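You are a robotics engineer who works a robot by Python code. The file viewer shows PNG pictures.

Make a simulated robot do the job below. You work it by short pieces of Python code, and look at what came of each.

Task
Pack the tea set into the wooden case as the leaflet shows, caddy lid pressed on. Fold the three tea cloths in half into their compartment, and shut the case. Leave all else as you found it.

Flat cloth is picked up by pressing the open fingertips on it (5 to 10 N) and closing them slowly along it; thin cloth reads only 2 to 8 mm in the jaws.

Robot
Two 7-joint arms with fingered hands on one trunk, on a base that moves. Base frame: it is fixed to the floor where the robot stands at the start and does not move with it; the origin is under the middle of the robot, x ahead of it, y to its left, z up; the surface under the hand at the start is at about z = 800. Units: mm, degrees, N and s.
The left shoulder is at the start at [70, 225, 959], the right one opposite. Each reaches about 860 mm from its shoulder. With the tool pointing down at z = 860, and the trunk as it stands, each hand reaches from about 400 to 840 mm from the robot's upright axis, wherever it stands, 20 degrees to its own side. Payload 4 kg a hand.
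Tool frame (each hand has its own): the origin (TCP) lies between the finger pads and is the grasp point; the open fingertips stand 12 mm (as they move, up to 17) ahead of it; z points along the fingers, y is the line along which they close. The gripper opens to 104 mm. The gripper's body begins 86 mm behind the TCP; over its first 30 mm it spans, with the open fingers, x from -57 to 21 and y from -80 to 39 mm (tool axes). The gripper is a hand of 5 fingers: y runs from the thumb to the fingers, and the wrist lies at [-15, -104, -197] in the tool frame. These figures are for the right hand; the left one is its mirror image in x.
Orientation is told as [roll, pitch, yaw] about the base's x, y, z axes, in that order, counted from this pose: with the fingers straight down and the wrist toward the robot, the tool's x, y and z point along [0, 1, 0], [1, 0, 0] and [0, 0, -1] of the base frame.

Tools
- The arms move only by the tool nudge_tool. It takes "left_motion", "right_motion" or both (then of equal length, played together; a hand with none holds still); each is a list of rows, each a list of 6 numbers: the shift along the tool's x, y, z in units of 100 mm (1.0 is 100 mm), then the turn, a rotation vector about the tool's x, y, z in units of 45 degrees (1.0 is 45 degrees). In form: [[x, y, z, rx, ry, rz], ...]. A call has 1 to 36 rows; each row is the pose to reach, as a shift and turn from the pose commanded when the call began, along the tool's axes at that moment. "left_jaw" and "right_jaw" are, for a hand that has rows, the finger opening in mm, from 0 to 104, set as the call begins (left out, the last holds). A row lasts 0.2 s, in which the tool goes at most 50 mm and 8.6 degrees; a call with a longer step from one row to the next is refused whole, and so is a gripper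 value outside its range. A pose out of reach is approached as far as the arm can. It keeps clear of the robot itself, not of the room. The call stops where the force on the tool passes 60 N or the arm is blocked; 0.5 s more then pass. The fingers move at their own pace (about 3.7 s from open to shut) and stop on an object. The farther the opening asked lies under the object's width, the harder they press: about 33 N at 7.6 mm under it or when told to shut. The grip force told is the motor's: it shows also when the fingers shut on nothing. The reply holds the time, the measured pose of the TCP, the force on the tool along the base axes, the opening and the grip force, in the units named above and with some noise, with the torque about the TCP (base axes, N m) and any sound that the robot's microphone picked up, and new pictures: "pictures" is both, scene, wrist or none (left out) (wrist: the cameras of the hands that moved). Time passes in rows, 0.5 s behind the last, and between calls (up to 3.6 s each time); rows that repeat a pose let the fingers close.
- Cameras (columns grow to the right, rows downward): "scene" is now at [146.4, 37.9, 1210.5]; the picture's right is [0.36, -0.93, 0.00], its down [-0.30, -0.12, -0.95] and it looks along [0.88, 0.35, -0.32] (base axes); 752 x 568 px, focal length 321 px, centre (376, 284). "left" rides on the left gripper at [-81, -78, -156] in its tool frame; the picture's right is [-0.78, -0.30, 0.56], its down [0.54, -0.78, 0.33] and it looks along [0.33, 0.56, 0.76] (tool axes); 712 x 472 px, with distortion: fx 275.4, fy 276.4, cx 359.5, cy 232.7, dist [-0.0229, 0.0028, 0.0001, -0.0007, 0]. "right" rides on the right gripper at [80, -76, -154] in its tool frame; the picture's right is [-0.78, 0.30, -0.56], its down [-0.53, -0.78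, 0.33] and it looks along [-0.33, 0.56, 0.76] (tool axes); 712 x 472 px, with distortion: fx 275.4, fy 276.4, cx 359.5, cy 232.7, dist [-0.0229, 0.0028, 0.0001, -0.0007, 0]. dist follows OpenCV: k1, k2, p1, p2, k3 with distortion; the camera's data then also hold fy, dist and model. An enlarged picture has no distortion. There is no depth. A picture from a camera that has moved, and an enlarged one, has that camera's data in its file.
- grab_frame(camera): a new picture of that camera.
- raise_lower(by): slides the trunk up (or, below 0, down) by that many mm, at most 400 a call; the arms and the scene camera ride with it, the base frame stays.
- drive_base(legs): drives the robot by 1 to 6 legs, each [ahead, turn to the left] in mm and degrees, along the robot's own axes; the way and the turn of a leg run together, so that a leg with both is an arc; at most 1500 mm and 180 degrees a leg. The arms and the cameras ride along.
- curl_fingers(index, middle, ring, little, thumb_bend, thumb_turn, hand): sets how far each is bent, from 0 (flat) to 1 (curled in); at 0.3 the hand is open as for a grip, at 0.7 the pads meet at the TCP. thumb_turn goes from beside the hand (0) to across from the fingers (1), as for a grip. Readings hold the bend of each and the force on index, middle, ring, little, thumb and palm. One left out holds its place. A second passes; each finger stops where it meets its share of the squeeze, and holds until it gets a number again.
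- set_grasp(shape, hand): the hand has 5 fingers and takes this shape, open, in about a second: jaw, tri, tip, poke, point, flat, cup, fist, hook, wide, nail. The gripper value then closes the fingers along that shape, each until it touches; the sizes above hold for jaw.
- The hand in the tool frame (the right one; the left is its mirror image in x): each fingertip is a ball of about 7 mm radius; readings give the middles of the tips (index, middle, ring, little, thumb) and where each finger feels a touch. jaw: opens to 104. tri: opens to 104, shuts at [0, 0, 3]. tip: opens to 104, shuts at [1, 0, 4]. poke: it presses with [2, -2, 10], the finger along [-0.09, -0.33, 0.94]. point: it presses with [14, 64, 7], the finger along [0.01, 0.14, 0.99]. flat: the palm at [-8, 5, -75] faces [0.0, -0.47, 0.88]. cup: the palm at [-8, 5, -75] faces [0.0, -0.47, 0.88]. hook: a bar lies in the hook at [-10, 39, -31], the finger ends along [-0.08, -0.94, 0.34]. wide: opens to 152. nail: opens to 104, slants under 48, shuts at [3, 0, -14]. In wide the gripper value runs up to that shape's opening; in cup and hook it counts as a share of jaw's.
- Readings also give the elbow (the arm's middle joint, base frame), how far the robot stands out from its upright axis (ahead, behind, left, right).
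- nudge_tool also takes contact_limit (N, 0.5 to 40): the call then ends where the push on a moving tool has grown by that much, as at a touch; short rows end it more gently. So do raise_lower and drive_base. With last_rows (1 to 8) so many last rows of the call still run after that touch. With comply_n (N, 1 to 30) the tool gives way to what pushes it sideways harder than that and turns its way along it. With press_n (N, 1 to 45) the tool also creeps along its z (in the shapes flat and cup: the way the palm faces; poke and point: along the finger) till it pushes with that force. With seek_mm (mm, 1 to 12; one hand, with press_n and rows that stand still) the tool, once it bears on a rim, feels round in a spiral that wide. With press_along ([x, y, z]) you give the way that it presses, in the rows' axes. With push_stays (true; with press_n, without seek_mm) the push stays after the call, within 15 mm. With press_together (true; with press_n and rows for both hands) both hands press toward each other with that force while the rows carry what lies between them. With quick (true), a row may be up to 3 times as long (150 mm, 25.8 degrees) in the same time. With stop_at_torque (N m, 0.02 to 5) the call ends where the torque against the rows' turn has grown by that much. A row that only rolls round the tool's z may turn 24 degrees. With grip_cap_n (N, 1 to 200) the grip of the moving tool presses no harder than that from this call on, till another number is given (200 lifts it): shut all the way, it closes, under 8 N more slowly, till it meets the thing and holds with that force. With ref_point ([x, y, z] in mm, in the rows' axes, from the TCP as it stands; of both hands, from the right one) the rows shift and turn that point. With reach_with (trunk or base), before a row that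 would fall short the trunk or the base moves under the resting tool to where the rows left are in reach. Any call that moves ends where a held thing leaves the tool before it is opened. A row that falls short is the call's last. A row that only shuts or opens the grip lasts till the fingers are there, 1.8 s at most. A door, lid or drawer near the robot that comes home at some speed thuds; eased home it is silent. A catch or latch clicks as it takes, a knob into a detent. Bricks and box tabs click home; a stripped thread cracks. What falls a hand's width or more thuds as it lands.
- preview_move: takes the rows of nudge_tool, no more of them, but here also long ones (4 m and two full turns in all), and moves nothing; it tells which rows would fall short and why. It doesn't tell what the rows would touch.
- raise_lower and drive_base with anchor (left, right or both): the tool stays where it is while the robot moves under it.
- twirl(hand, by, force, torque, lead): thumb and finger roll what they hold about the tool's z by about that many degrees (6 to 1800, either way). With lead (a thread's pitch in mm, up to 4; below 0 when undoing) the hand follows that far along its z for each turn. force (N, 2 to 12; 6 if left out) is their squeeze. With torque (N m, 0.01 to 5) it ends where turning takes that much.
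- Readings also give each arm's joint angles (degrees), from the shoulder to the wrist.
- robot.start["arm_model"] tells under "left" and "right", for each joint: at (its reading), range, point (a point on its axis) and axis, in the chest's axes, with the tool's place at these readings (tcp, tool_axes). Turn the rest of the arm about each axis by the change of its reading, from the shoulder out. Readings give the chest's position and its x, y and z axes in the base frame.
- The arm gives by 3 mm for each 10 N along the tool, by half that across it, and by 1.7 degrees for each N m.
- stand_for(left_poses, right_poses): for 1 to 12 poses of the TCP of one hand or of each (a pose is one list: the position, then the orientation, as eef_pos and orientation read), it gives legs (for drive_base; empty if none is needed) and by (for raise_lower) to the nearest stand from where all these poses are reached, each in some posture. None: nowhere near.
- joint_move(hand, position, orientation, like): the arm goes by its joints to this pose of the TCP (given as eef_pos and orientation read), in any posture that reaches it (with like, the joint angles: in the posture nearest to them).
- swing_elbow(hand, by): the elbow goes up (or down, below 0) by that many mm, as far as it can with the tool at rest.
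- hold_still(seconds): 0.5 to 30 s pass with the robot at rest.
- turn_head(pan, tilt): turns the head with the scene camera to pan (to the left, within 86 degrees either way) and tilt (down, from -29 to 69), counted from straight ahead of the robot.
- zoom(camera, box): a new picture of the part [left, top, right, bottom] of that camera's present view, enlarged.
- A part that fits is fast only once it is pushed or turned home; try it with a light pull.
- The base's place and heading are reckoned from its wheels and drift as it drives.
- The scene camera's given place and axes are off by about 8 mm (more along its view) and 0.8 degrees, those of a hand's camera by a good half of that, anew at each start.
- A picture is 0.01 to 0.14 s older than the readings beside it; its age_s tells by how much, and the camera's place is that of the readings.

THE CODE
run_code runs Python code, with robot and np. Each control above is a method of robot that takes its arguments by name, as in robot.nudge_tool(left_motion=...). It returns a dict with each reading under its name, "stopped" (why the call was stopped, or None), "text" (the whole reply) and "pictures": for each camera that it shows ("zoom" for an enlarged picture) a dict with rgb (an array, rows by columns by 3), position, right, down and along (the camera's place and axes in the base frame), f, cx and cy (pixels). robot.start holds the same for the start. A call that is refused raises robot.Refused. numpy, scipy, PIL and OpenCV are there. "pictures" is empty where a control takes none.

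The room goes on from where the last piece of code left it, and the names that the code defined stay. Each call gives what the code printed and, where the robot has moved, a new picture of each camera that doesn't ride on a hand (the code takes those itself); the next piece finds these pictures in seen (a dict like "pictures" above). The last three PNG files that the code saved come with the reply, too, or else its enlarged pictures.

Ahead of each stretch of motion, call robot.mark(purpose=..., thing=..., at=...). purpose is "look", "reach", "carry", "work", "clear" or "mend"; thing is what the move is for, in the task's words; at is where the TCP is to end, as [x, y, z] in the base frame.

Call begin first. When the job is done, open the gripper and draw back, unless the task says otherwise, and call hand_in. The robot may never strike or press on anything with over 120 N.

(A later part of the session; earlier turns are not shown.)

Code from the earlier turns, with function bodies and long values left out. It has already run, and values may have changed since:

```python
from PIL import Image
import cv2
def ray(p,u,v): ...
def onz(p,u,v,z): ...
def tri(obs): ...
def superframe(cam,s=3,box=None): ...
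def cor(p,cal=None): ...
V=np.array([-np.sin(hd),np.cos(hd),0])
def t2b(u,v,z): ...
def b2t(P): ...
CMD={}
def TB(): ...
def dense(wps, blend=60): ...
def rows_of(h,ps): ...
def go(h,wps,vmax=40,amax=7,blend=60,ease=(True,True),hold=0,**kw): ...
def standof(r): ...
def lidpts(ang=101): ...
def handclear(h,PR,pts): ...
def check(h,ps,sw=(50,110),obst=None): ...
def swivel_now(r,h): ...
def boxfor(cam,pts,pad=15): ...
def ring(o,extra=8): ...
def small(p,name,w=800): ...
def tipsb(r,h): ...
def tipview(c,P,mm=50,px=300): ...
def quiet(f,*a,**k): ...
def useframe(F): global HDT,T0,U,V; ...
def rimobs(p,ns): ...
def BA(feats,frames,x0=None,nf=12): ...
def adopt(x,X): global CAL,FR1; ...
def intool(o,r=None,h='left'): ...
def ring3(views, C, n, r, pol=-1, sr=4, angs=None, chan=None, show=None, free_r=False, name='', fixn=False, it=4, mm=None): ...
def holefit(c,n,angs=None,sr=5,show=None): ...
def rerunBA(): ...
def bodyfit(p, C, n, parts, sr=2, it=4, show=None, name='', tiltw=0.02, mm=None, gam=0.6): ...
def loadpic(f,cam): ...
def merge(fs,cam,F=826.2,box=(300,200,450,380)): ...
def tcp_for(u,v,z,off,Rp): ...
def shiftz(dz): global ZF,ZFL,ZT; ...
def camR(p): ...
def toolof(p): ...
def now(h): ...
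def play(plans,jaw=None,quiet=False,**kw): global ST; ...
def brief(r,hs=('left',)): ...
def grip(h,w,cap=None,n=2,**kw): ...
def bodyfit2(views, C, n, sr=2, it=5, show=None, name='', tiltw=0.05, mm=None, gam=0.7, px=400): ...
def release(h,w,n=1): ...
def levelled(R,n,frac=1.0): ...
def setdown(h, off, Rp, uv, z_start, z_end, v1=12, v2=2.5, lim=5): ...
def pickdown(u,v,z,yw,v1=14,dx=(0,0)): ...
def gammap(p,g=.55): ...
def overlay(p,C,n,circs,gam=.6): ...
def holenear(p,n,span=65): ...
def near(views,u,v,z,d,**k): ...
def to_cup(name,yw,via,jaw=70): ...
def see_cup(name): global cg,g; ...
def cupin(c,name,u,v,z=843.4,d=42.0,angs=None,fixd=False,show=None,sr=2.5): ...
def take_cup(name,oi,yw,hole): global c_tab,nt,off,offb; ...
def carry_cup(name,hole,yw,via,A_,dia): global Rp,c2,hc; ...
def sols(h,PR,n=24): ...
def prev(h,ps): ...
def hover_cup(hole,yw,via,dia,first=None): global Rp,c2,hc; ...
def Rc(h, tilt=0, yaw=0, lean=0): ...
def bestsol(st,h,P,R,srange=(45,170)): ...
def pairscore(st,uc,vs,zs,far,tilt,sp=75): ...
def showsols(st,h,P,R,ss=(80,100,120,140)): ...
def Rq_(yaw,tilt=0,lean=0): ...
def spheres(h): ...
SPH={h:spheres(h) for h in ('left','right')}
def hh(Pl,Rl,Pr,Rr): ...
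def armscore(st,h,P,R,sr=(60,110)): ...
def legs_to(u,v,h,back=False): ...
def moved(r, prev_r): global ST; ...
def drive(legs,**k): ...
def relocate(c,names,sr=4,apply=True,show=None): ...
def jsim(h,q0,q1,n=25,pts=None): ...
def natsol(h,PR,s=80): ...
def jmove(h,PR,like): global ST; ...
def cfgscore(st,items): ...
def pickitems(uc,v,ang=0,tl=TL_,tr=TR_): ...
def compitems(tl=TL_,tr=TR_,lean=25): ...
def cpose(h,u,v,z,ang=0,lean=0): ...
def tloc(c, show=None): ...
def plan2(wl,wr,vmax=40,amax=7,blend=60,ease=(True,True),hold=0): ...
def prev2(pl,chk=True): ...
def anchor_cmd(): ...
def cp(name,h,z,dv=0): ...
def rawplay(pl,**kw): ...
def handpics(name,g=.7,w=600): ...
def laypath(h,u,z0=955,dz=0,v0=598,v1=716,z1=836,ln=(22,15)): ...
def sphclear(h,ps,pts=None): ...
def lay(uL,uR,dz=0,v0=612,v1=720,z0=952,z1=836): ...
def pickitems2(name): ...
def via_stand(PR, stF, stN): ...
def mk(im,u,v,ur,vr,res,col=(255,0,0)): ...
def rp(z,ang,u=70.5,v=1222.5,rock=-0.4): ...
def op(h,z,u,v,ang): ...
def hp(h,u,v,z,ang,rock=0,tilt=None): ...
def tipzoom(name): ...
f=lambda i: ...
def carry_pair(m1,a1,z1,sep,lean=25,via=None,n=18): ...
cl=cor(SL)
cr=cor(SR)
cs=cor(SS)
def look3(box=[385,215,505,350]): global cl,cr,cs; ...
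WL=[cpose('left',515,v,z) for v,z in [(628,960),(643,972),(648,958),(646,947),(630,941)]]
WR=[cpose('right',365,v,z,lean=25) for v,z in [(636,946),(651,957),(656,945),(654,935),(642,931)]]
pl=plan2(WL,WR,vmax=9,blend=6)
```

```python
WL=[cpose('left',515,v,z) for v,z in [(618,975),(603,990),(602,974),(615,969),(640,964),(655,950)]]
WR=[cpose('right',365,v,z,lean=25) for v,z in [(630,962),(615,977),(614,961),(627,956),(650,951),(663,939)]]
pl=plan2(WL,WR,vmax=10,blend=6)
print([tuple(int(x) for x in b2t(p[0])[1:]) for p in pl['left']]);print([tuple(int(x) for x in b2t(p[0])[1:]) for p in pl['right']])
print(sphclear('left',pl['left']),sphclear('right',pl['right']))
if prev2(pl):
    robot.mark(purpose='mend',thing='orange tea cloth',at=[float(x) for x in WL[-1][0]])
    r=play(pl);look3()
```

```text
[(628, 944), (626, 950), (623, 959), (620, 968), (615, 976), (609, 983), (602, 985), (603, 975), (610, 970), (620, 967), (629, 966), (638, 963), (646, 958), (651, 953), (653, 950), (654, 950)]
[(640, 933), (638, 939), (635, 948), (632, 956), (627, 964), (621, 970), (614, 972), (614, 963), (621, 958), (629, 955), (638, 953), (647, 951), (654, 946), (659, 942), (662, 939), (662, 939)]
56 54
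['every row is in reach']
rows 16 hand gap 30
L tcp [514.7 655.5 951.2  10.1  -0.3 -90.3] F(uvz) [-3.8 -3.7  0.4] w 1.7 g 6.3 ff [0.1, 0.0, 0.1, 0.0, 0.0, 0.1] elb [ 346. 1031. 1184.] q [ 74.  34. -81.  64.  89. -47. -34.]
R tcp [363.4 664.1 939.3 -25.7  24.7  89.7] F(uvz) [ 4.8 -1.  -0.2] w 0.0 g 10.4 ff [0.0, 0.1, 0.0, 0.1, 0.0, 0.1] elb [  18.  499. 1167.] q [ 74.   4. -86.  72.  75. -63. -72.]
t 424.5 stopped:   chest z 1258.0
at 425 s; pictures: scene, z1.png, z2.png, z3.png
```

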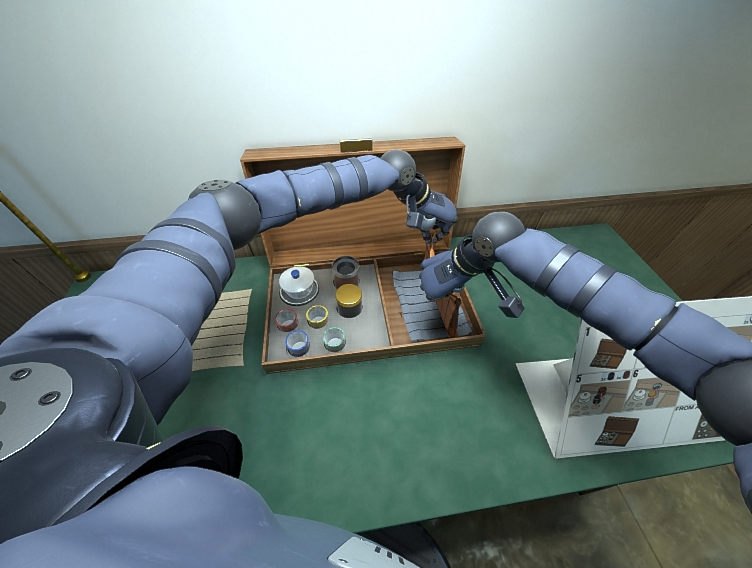

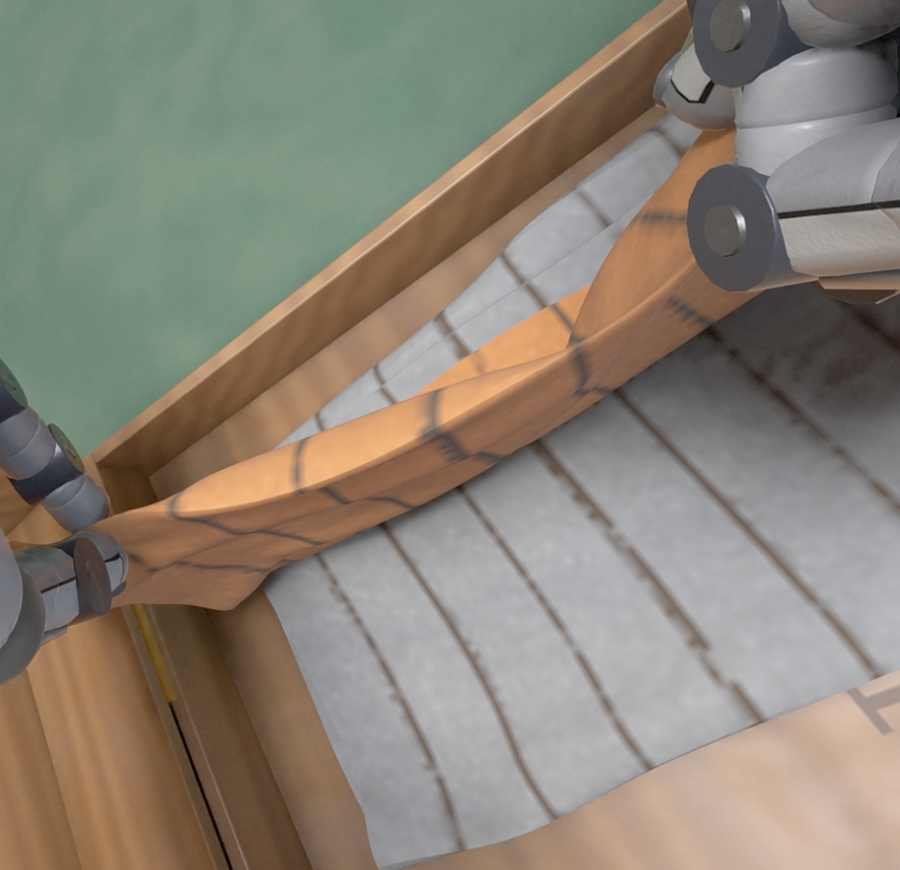

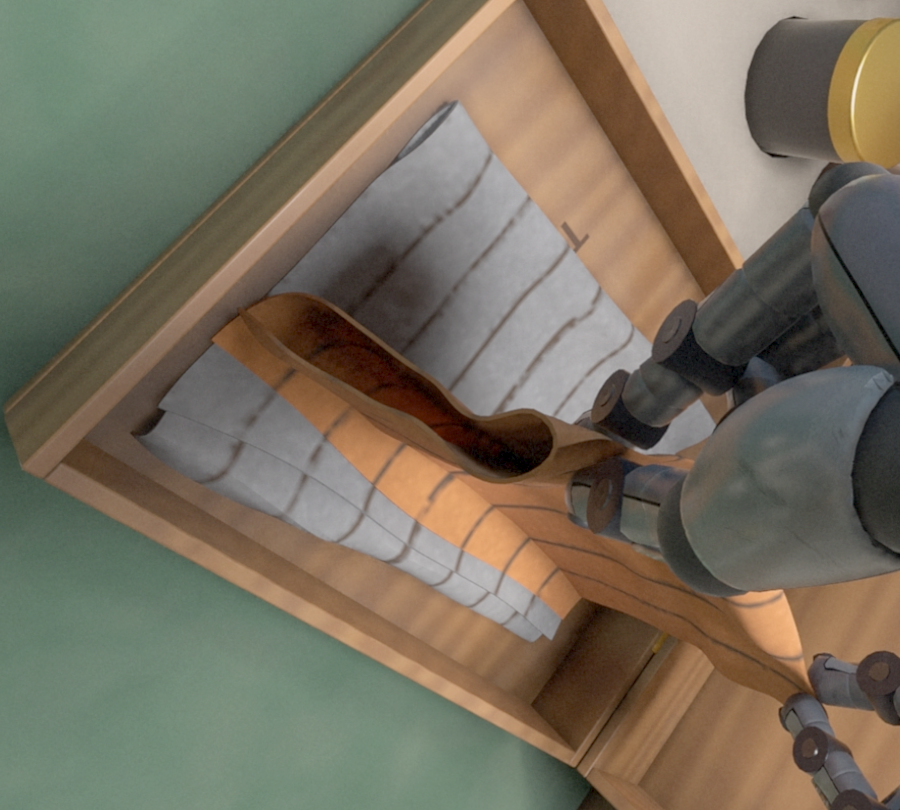

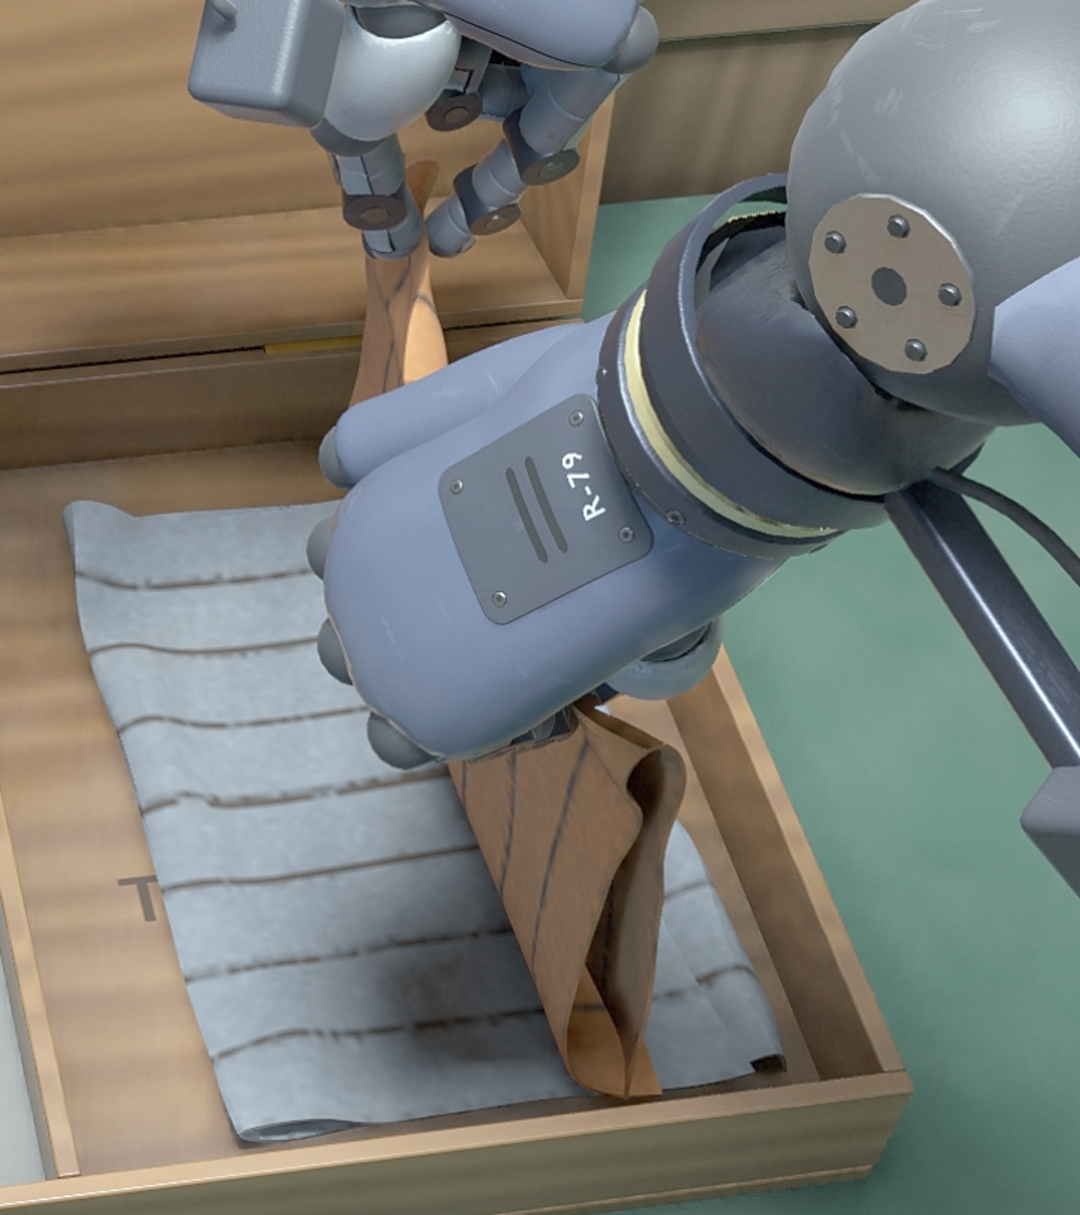

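```python
for B in ((213,341),(370,480),(560,620)): print('long edge',b2t(onz(cr,*B,813)).round())
X,e=tri([(cs,627/1.5,1093/1.5),(cr,238,313)]);print('short corner',b2t(X).round(),e)
WL=[cpose('left',515,v,z) for v,z in [(640,948),(626,945)]]
WR=[cpose('right',365,v,z,lean=25) for v,z in [(652,937),(641,934)]]
pl=plan2(WL,WR,vmax=7,blend=6)
if prev2(pl):
    robot.mark(purpose='carry',thing='orange tea cloth',at=[float(x) for x in t2b(515,728,835)])
    r=play(pl);look3()
```

```text
long edge [326. 623. 813.]
long edge [407. 619. 813.]
long edge [547. 621. 813.]
short corner [324. 634. 816.] [0.2, 0.2]
['every row is in reach']
rows 7 hand gap 29
L tcp [513.4 626.1 945.7  10.   -0.3 -90.4] F(uvz) [-3.1 -0.2 -0.1] w 1.7 g 6.2 ff [0.0, 0.0, 0.0, 0.0, 0.0, 0.1] elb [ 342.  999. 1184.] q [ 75.  28. -82.  57.  90. -46. -35.]
R tcp [363.6 641.8 934.5 -25.7  24.7  89.7] F(uvz) [ 3.8 -0.3 -1.9] w 0.0 g 10.1 ff [0.0, 0.0, 0.0, 0.1, 0.0, 0.0] elb [  11.  492. 1165.] q [ 73.   6. -85.  71.  76. -62. -75.]
t 426.6 stopped:   chest z 1259.0
at 428 s; pictures: scene, z1.png, z2.png, z3.png
```

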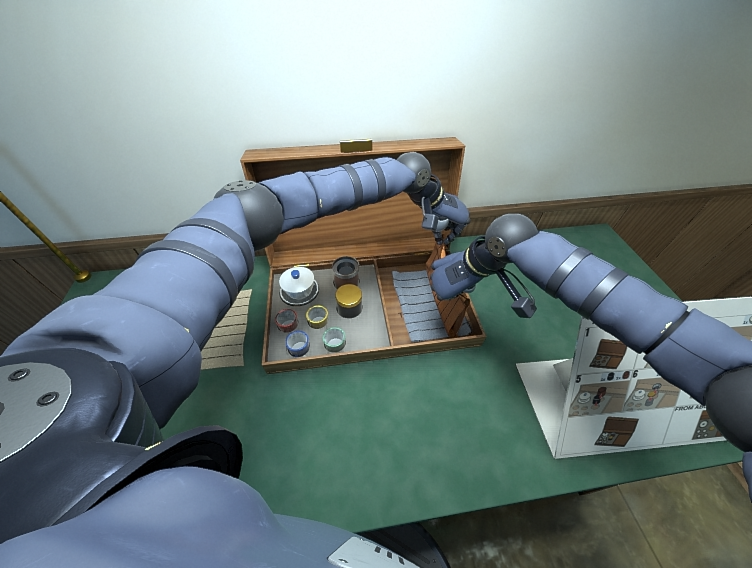

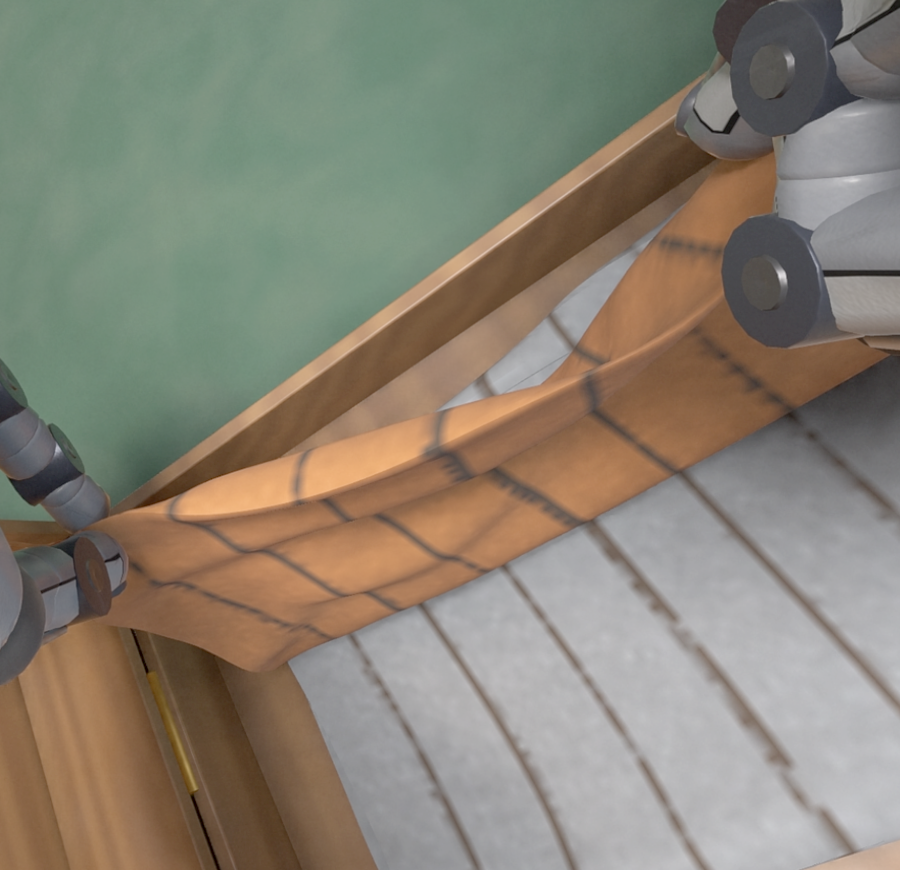

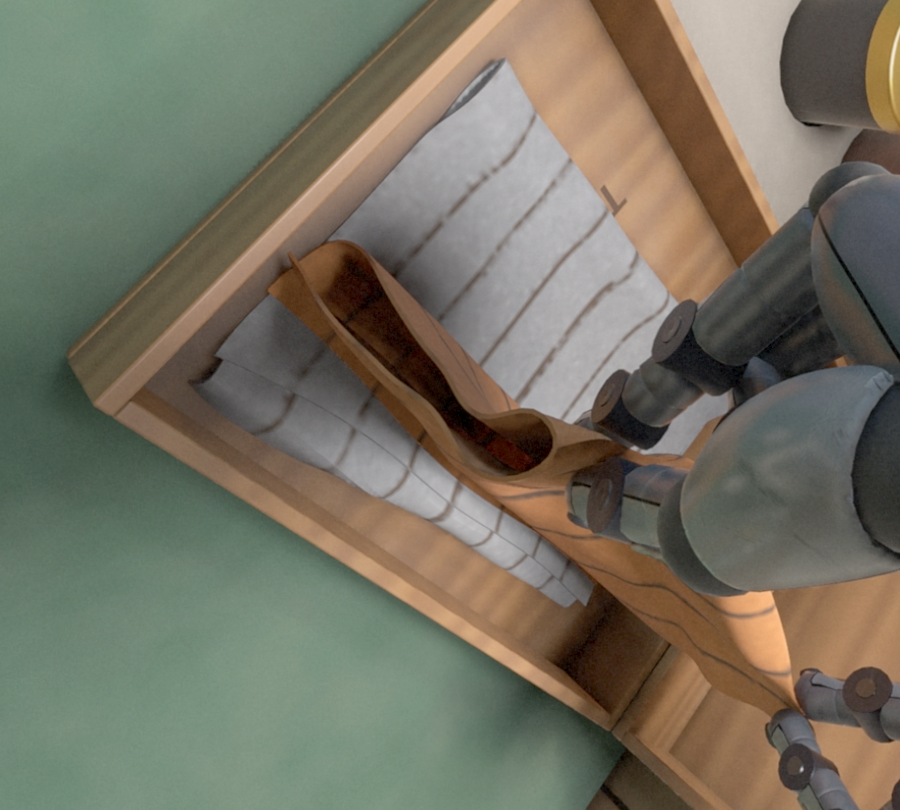

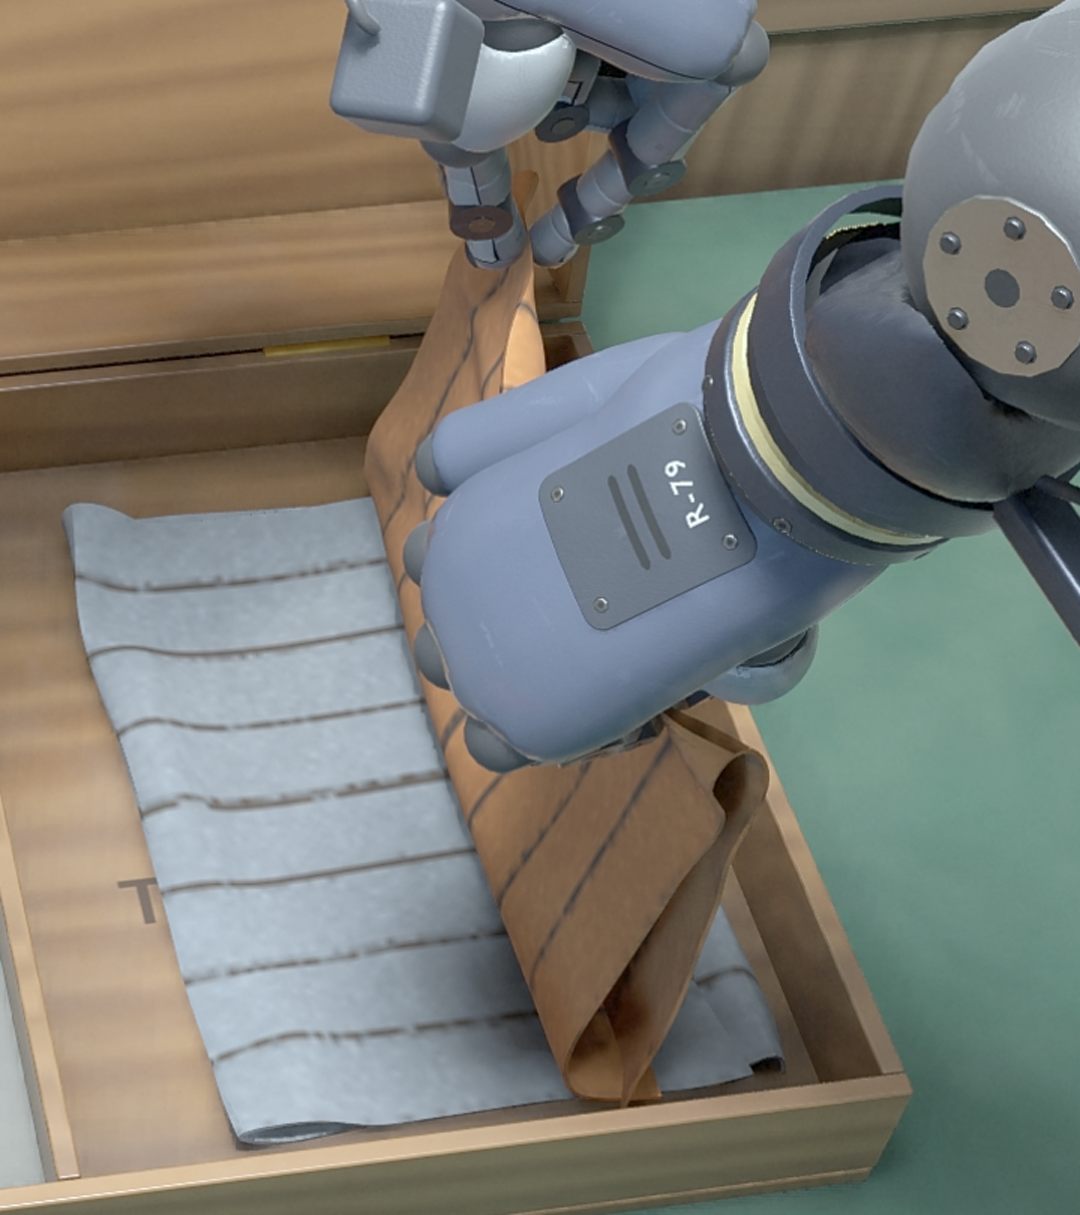

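```python
print(SPH['right'].round())
DIV=np.array([[u,v,z] for u in np.arange(298,576,4) for v in (781,788) for z in (845,835,825)],float)
FW=np.array([[u,v,845] for u in (298,303) for v in np.arange(572,790,4)],float)
ITEMS=np.array([[cu+rr*np.cos(a),cv+rr*np.sin(a),z] for cu,cv,rr,zt in ((433.3,868,36,881),(519.4,869,40,888)) for a in np.linspace(0,6.28,40) for z in (zt,zt-15,zt-30)])
for ln in (14,8,0,-5):
    for z in (836,845):
        print('R lean',ln,'z',z,[(v,sphclear('right',[cpose('right',365,v,z,lean=ln)],DIV),sphclear('right',[cpose('right',365,v,z,lean=ln)],ITEMS)) for v in (724,735,745,755)],sphclear('right',[cpose('right',365,745,z,lean=ln)],FW))
for z in (836,845):
    print('L z',z,[(v,sphclear('left',[cpose('left',515,v,z)],DIV),sphclear('left',[cpose('left',515,v,z)],ITEMS)) for v in (727,735,745,755)])
```

```text
[[ -15.  -45. -120.   43.]
 [ -15.  -65. -146.   43.]
 [ -15.  -84. -171.   43.]
 [ -15. -104. -197.   43.]
 [  81.  -78. -156.   24.]
 [  55.  -80. -165.   14.]
 [   2.   12.  -85.   24.]
 [   2.  -20. -105.   26.]
 [ -17.   12.  -85.   24.]
 [ -17.  -20. -105.   26.]
 [ -36.   12.  -85.   24.]
 [ -36.  -20. -105.   26.]
 [  10.   28.  -45.   12.]
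 [  10.   16.  -15.   10.]
 [ -10.   28.  -45.   12.]
 [ -10.   16.  -15.   10.]
 [ -30.   10.  -60.   16.]
 [ -42.    8.  -65.   16.]
 [  -0.  -35.  -70.   22.]
 [  -0.  -25.  -30.   12.]]
R lean 14 z 836 [(724, 17, 81), (735, 10, 73), (745, 7, 66), (755, -2, 58)] 26
R lean 14 z 845 [(724, 23, 84), (735, 18, 76), (745, 9, 68), (755, 0, 61)] 32
R lean 8 z 836 [(724, 21, 88), (735, 14, 79), (745, 9, 71), (755, -1, 64)] 28
R lean 8 z 845 [(724, 28, 88), (735, 20, 79), (745, 10, 71), (755, 1, 64)] 34
R lean 0 z 836 [(724, 28, 92), (735, 20, 83), (745, 10, 76), (755, 0, 68)] 31
R lean 0 z 845 [(724, 32, 93), (735, 21, 84), (745, 12, 76), (755, 4, 69)] 37
R lean -5 z 836 [(724, 32, 96), (735, 21, 87), (745, 11, 79), (755, 1, 71)] 32
R lean -5 z 845 [(724, 33, 96), (735, 23, 87), (745, 13, 79), (755, 5, 72)] 38
L z 836 [(727, 24, 47), (735, 17, 41), (745, 11, 31), (755, 9, 22)]
L z 845 [(727, 29, 51), (735, 24, 44), (745, 20, 35), (755, 18, 26)]
at 428 s; pictures: none, as the robot has not moved
```

```python
WL=[cpose('left',515,v,z) for v,z in [(655,940),(700,898),(730,862),(744,840)]]
WR=[cpose('right',365,v,z,lean=l) for v,z,l in [(668,930,24),(705,892,18),(728,862,12),(739,842,8)]]
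pl=plan2(WL,WR,vmax=13,blend=12)
print(sphclear('left',pl['left']),sphclear('right',pl['right']),sphclear('right',pl['right'],DIV),sphclear('left',pl['left'],DIV))
if prev2(pl):
    robot.mark(purpose='carry',thing='orange tea cloth',at=[float(x) for x in WL[-1][0]])
    r=play(pl);look3([370,225,505,360])
```

```text
64 79 15 15
['every row is in reach']
rows 16 hand gap 29
L tcp [514.4 744.1 840.4  10.1  -0.3 -90.3] F(uvz) [-2.7 -2.2  0.3] w 1.7 g 6.0 ff [0.1, 0.1, 0.0, 0.0, 0.0, 0.0] elb [ 331. 1093. 1140.] q [ 62.  43. -82.  66.  94. -36. -45.]
R tcp [363.3 739.5 842.3 -26.    8.   89.7] F(uvz) [ 4.4 -1.5 -1.5] w 0.0 g 10.3 ff [0.0, 0.0, 0.0, 0.0, 0.0, 0.0] elb [   9.  542. 1093.] q [ 60.  -1. -82.  61.  82. -50. -83.]
t 431.6 stopped:   chest z 1257.8
at 432 s; pictures: scene, z1.png, z2.png, z3.png
```

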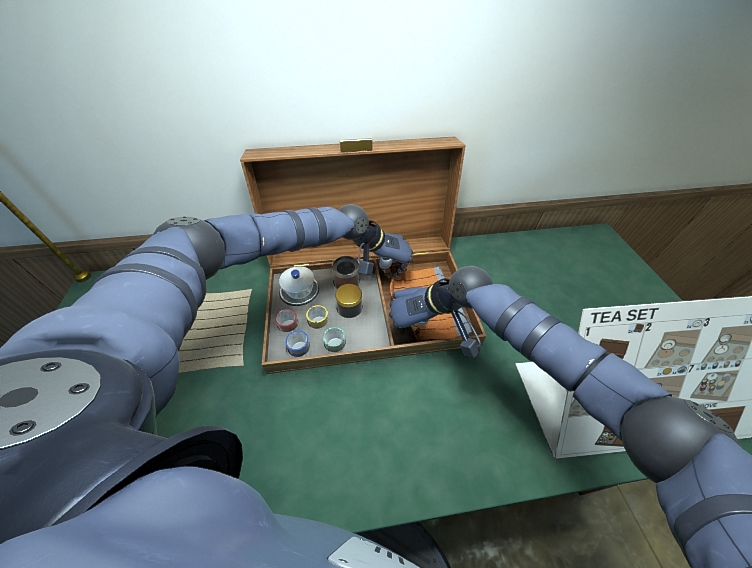

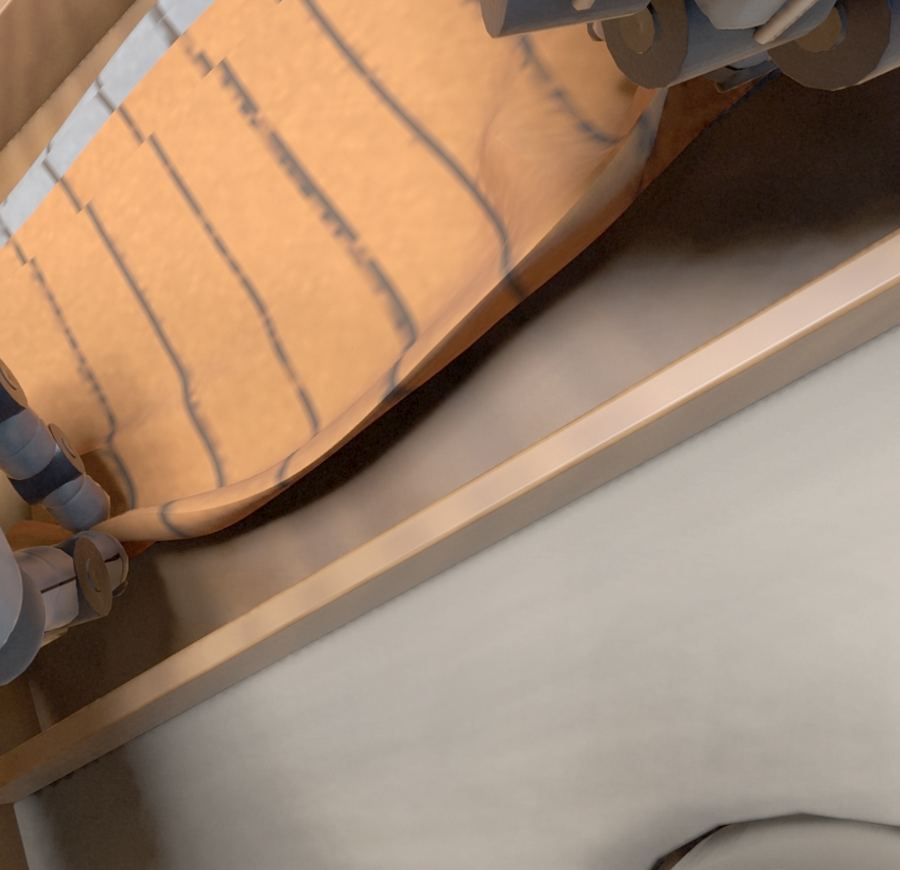

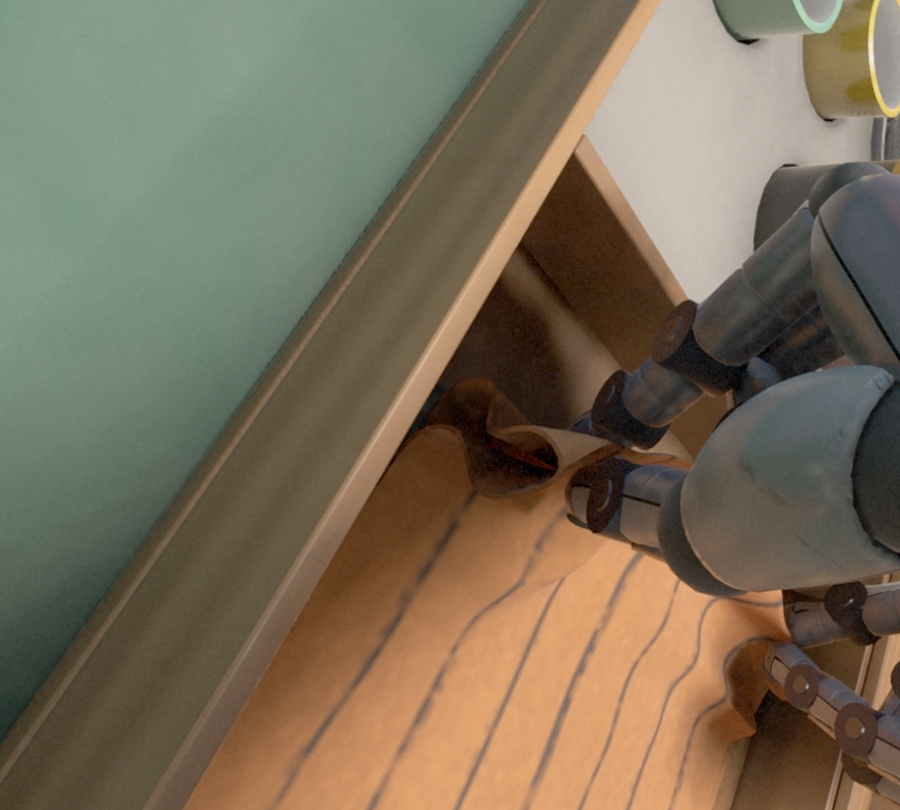

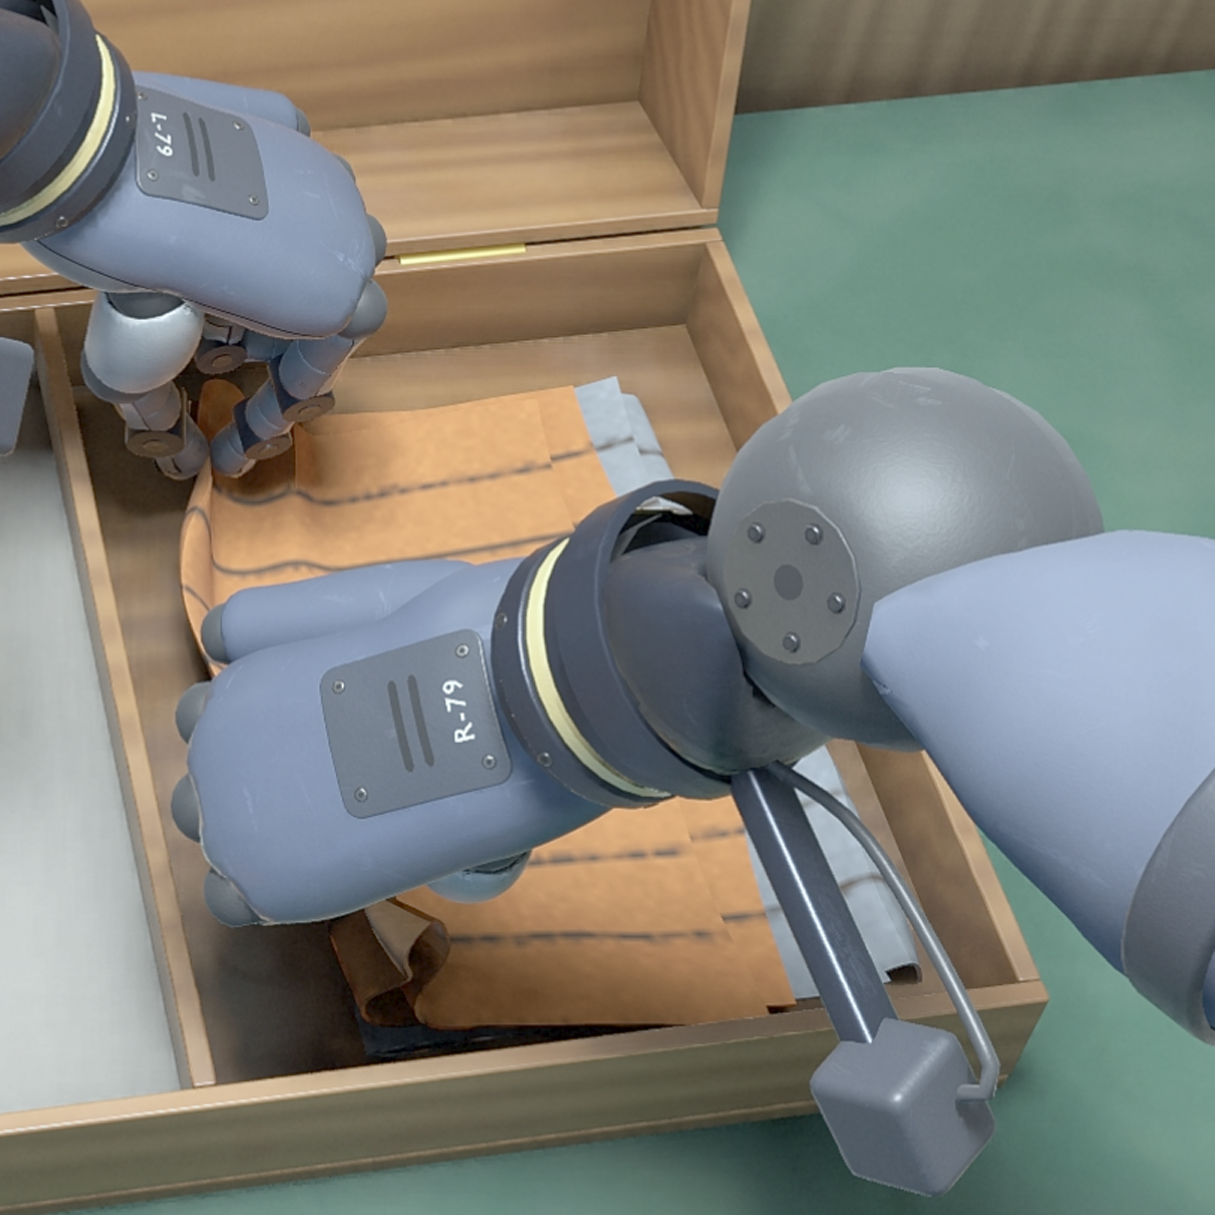

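```python
WL=[cpose('left',515,750,835)];WR=[cpose('right',365,746,839,lean=-5)]
pl=plan2(WL,WR,vmax=5,amax=4)
print(sphclear('left',pl['left']),sphclear('right',pl['right']),sphclear('right',pl['right'],DIV),sphclear('left',pl['left'],DIV),sphclear('left',pl['left'],ITEMS))
if prev2(pl):
    robot.mark(purpose='carry',thing='orange tea cloth',at=[float(x) for x in WL[-1][0]])
    r=play(pl,contact_limit=10)
    if not r['stopped']:
        robot.mark(purpose='clear',thing='orange tea cloth',at=[float(x) for x in t2b(515,750,930)])
        r=play({'left':[CMD['left']]*2,'right':[CMD['right']]*2},jaw=20)
    look3([370,225,505,360])
```

```text
82 106 10 8 26
['every row is in reach']
rows 6 hand gap 42
L tcp [514.5 749.9 835.7  10.1  -0.3 -90.3] F(uvz) [ 0.8  0.1 -0.3] w 1.7 g 6.5 ff [0.0, 0.1, 0.0, 0.0, 0.0, 0.1] elb [ 330. 1096. 1138.] q [ 61.  43. -82.  66.  94. -36. -46.]
R tcp [363.5 746.4 839.7 -26.   -4.8  89.7] F(uvz) [1.4 1.7 1. ] w 0.0 g 10.5 ff [0.0, 0.0, 0.1, 0.0, 0.0, 0.1] elb [  -5.  547. 1070.] q [ 54.  -0. -74.  56.  93. -51. -97.]
t 433.3 stopped:   chest z 1257.8
L tcp [514.4 749.6 835.8  10.1  -0.3 -90.3] F(uvz) [ 0.9 -0.1 -0.6] w 21.8 g 0.1 ff [0.0, 0.0, 0.1, 0.1, 0.0, 0.1] elb [ 330. 1096. 1138.] q [ 61.  43. -82.  66.  94. -36. -46.]
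R tcp [363.5 746.4 839.7 -26.   -4.8  89.7] F(uvz) [1.5 1.7 1.5] w 21.4 g 0.0 ff [0.0, 0.0, 0.1, 0.0, 0.0, 0.0] elb [  -5.  547. 1070.] q [ 54.  -0. -74.  56.  93. -51. -97.]
t 434.8 stopped:   chest z 1257.8
at 435 s; pictures: scene, z1.png, z2.png, z3.png
```

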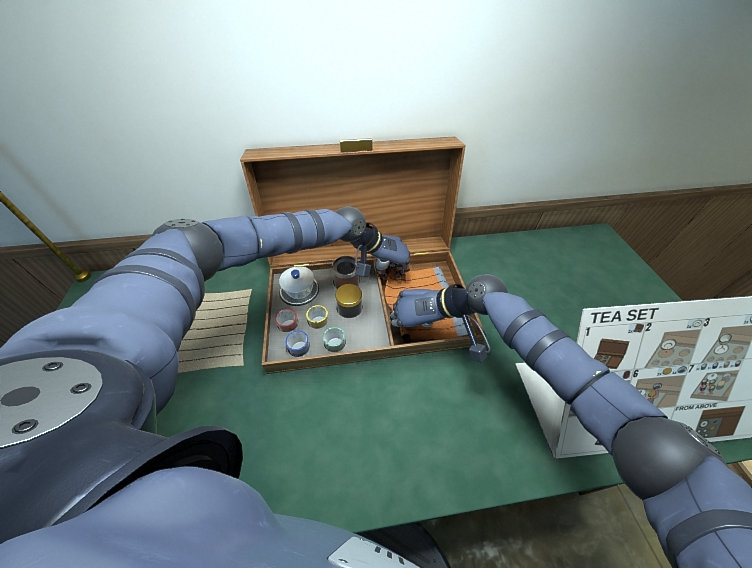

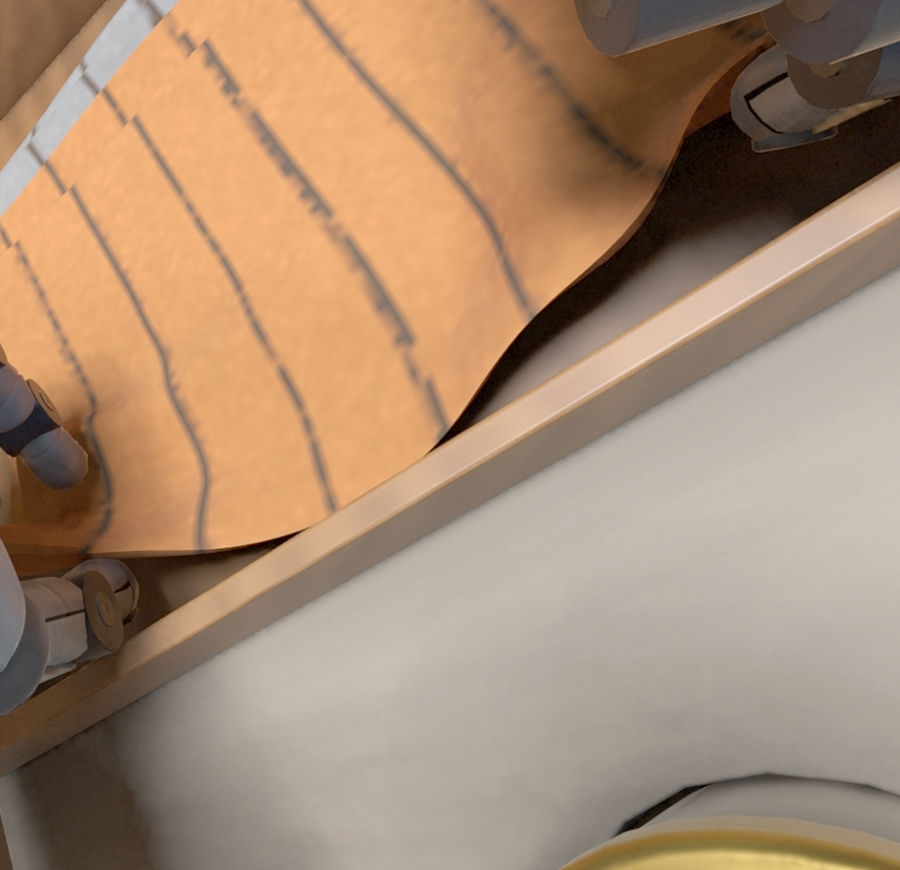

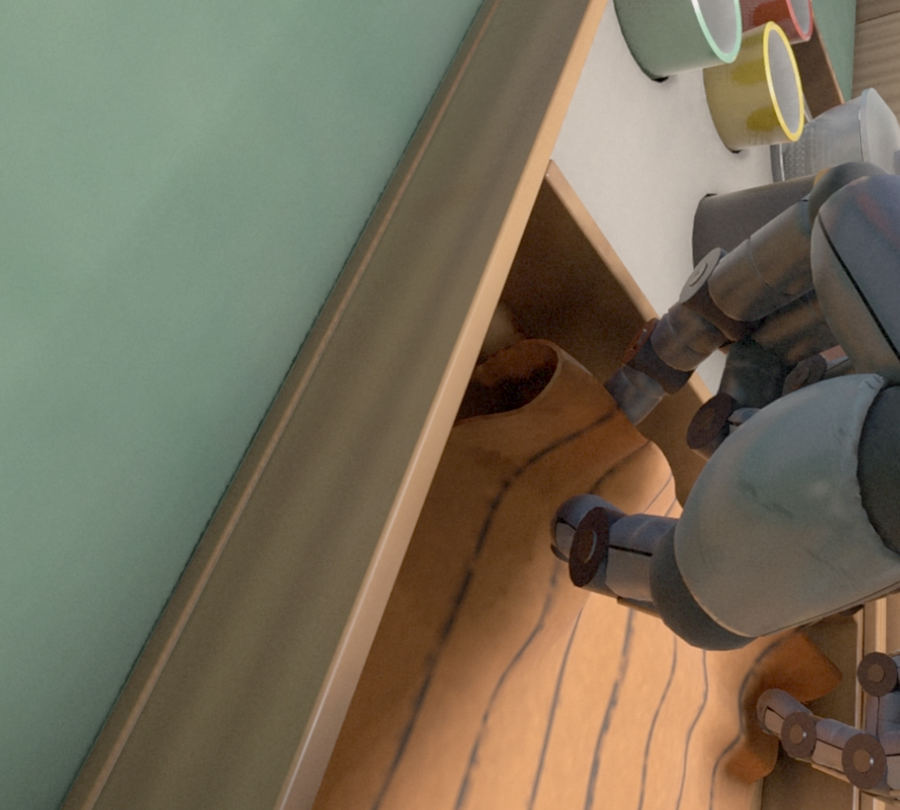

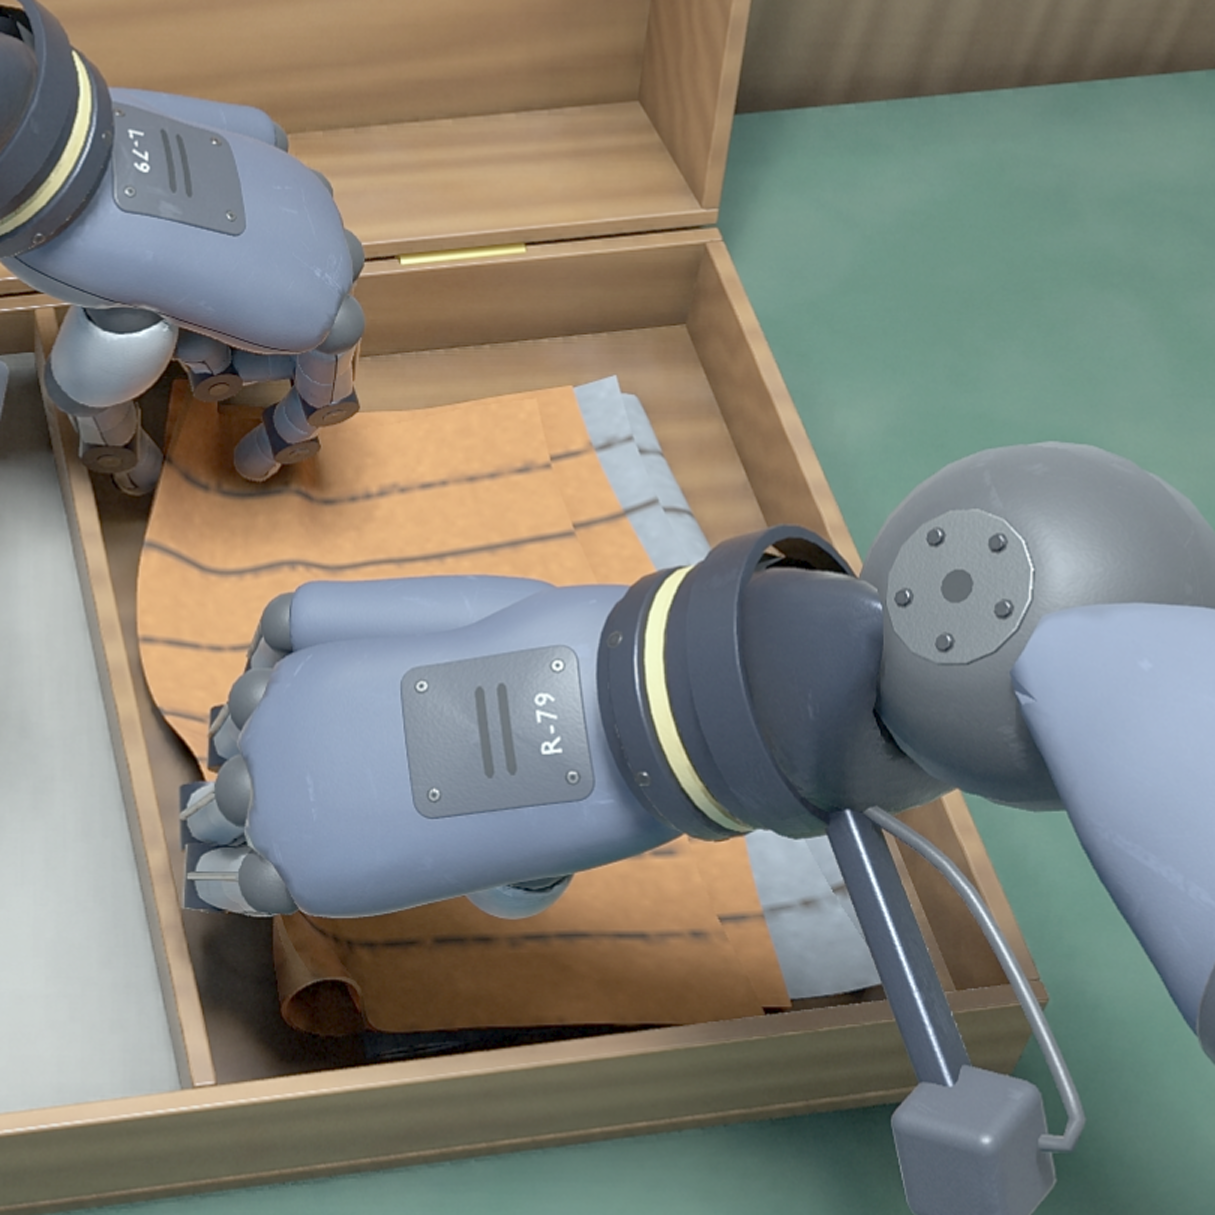

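```python
WL=[cpose('left',515,752,865),cpose('left',505,745,930)];WR=[cpose('right',365,748,868,lean=-5),cpose('right',350,745,935,lean=0)]
pl=plan2(WL,WR,vmax=18,amax=4,blend=15)
if prev2(pl):
    robot.mark(purpose='clear',thing='orange tea cloth',at=[float(x) for x in WL[-1][0]])
    r=play(pl)
    look3([370,225,505,360])
```

```text
['every row is in reach']
rows 9 hand gap 47
L tcp [504.5 745.5 930.8  10.1  -0.3 -90.3] F(uvz) [-0.2 -0.2 -0.1] w 21.8 g 0.0 ff [0.1, 0.1, 0.1, 0.1, 0.0, 0.1] elb [ 340. 1120. 1184.] q [ 71.  49. -83.  79.  90. -43. -34.]
R tcp [349.1 745.7 935.7 -25.8  -0.4  89.6] F(uvz) [ 0.1  0.1 -0.1] w 21.4 g 0.0 ff [0.0, 0.0, 0.0, 0.0, 0.0, 0.1] elb [  -3.  504. 1116.] q [ 64.   6. -77.  75.  88. -55. -77.]
t 436.9 stopped:   chest z 1257.2
at 437 s; pictures: scene, z1.png, z2.png, z3.png
```

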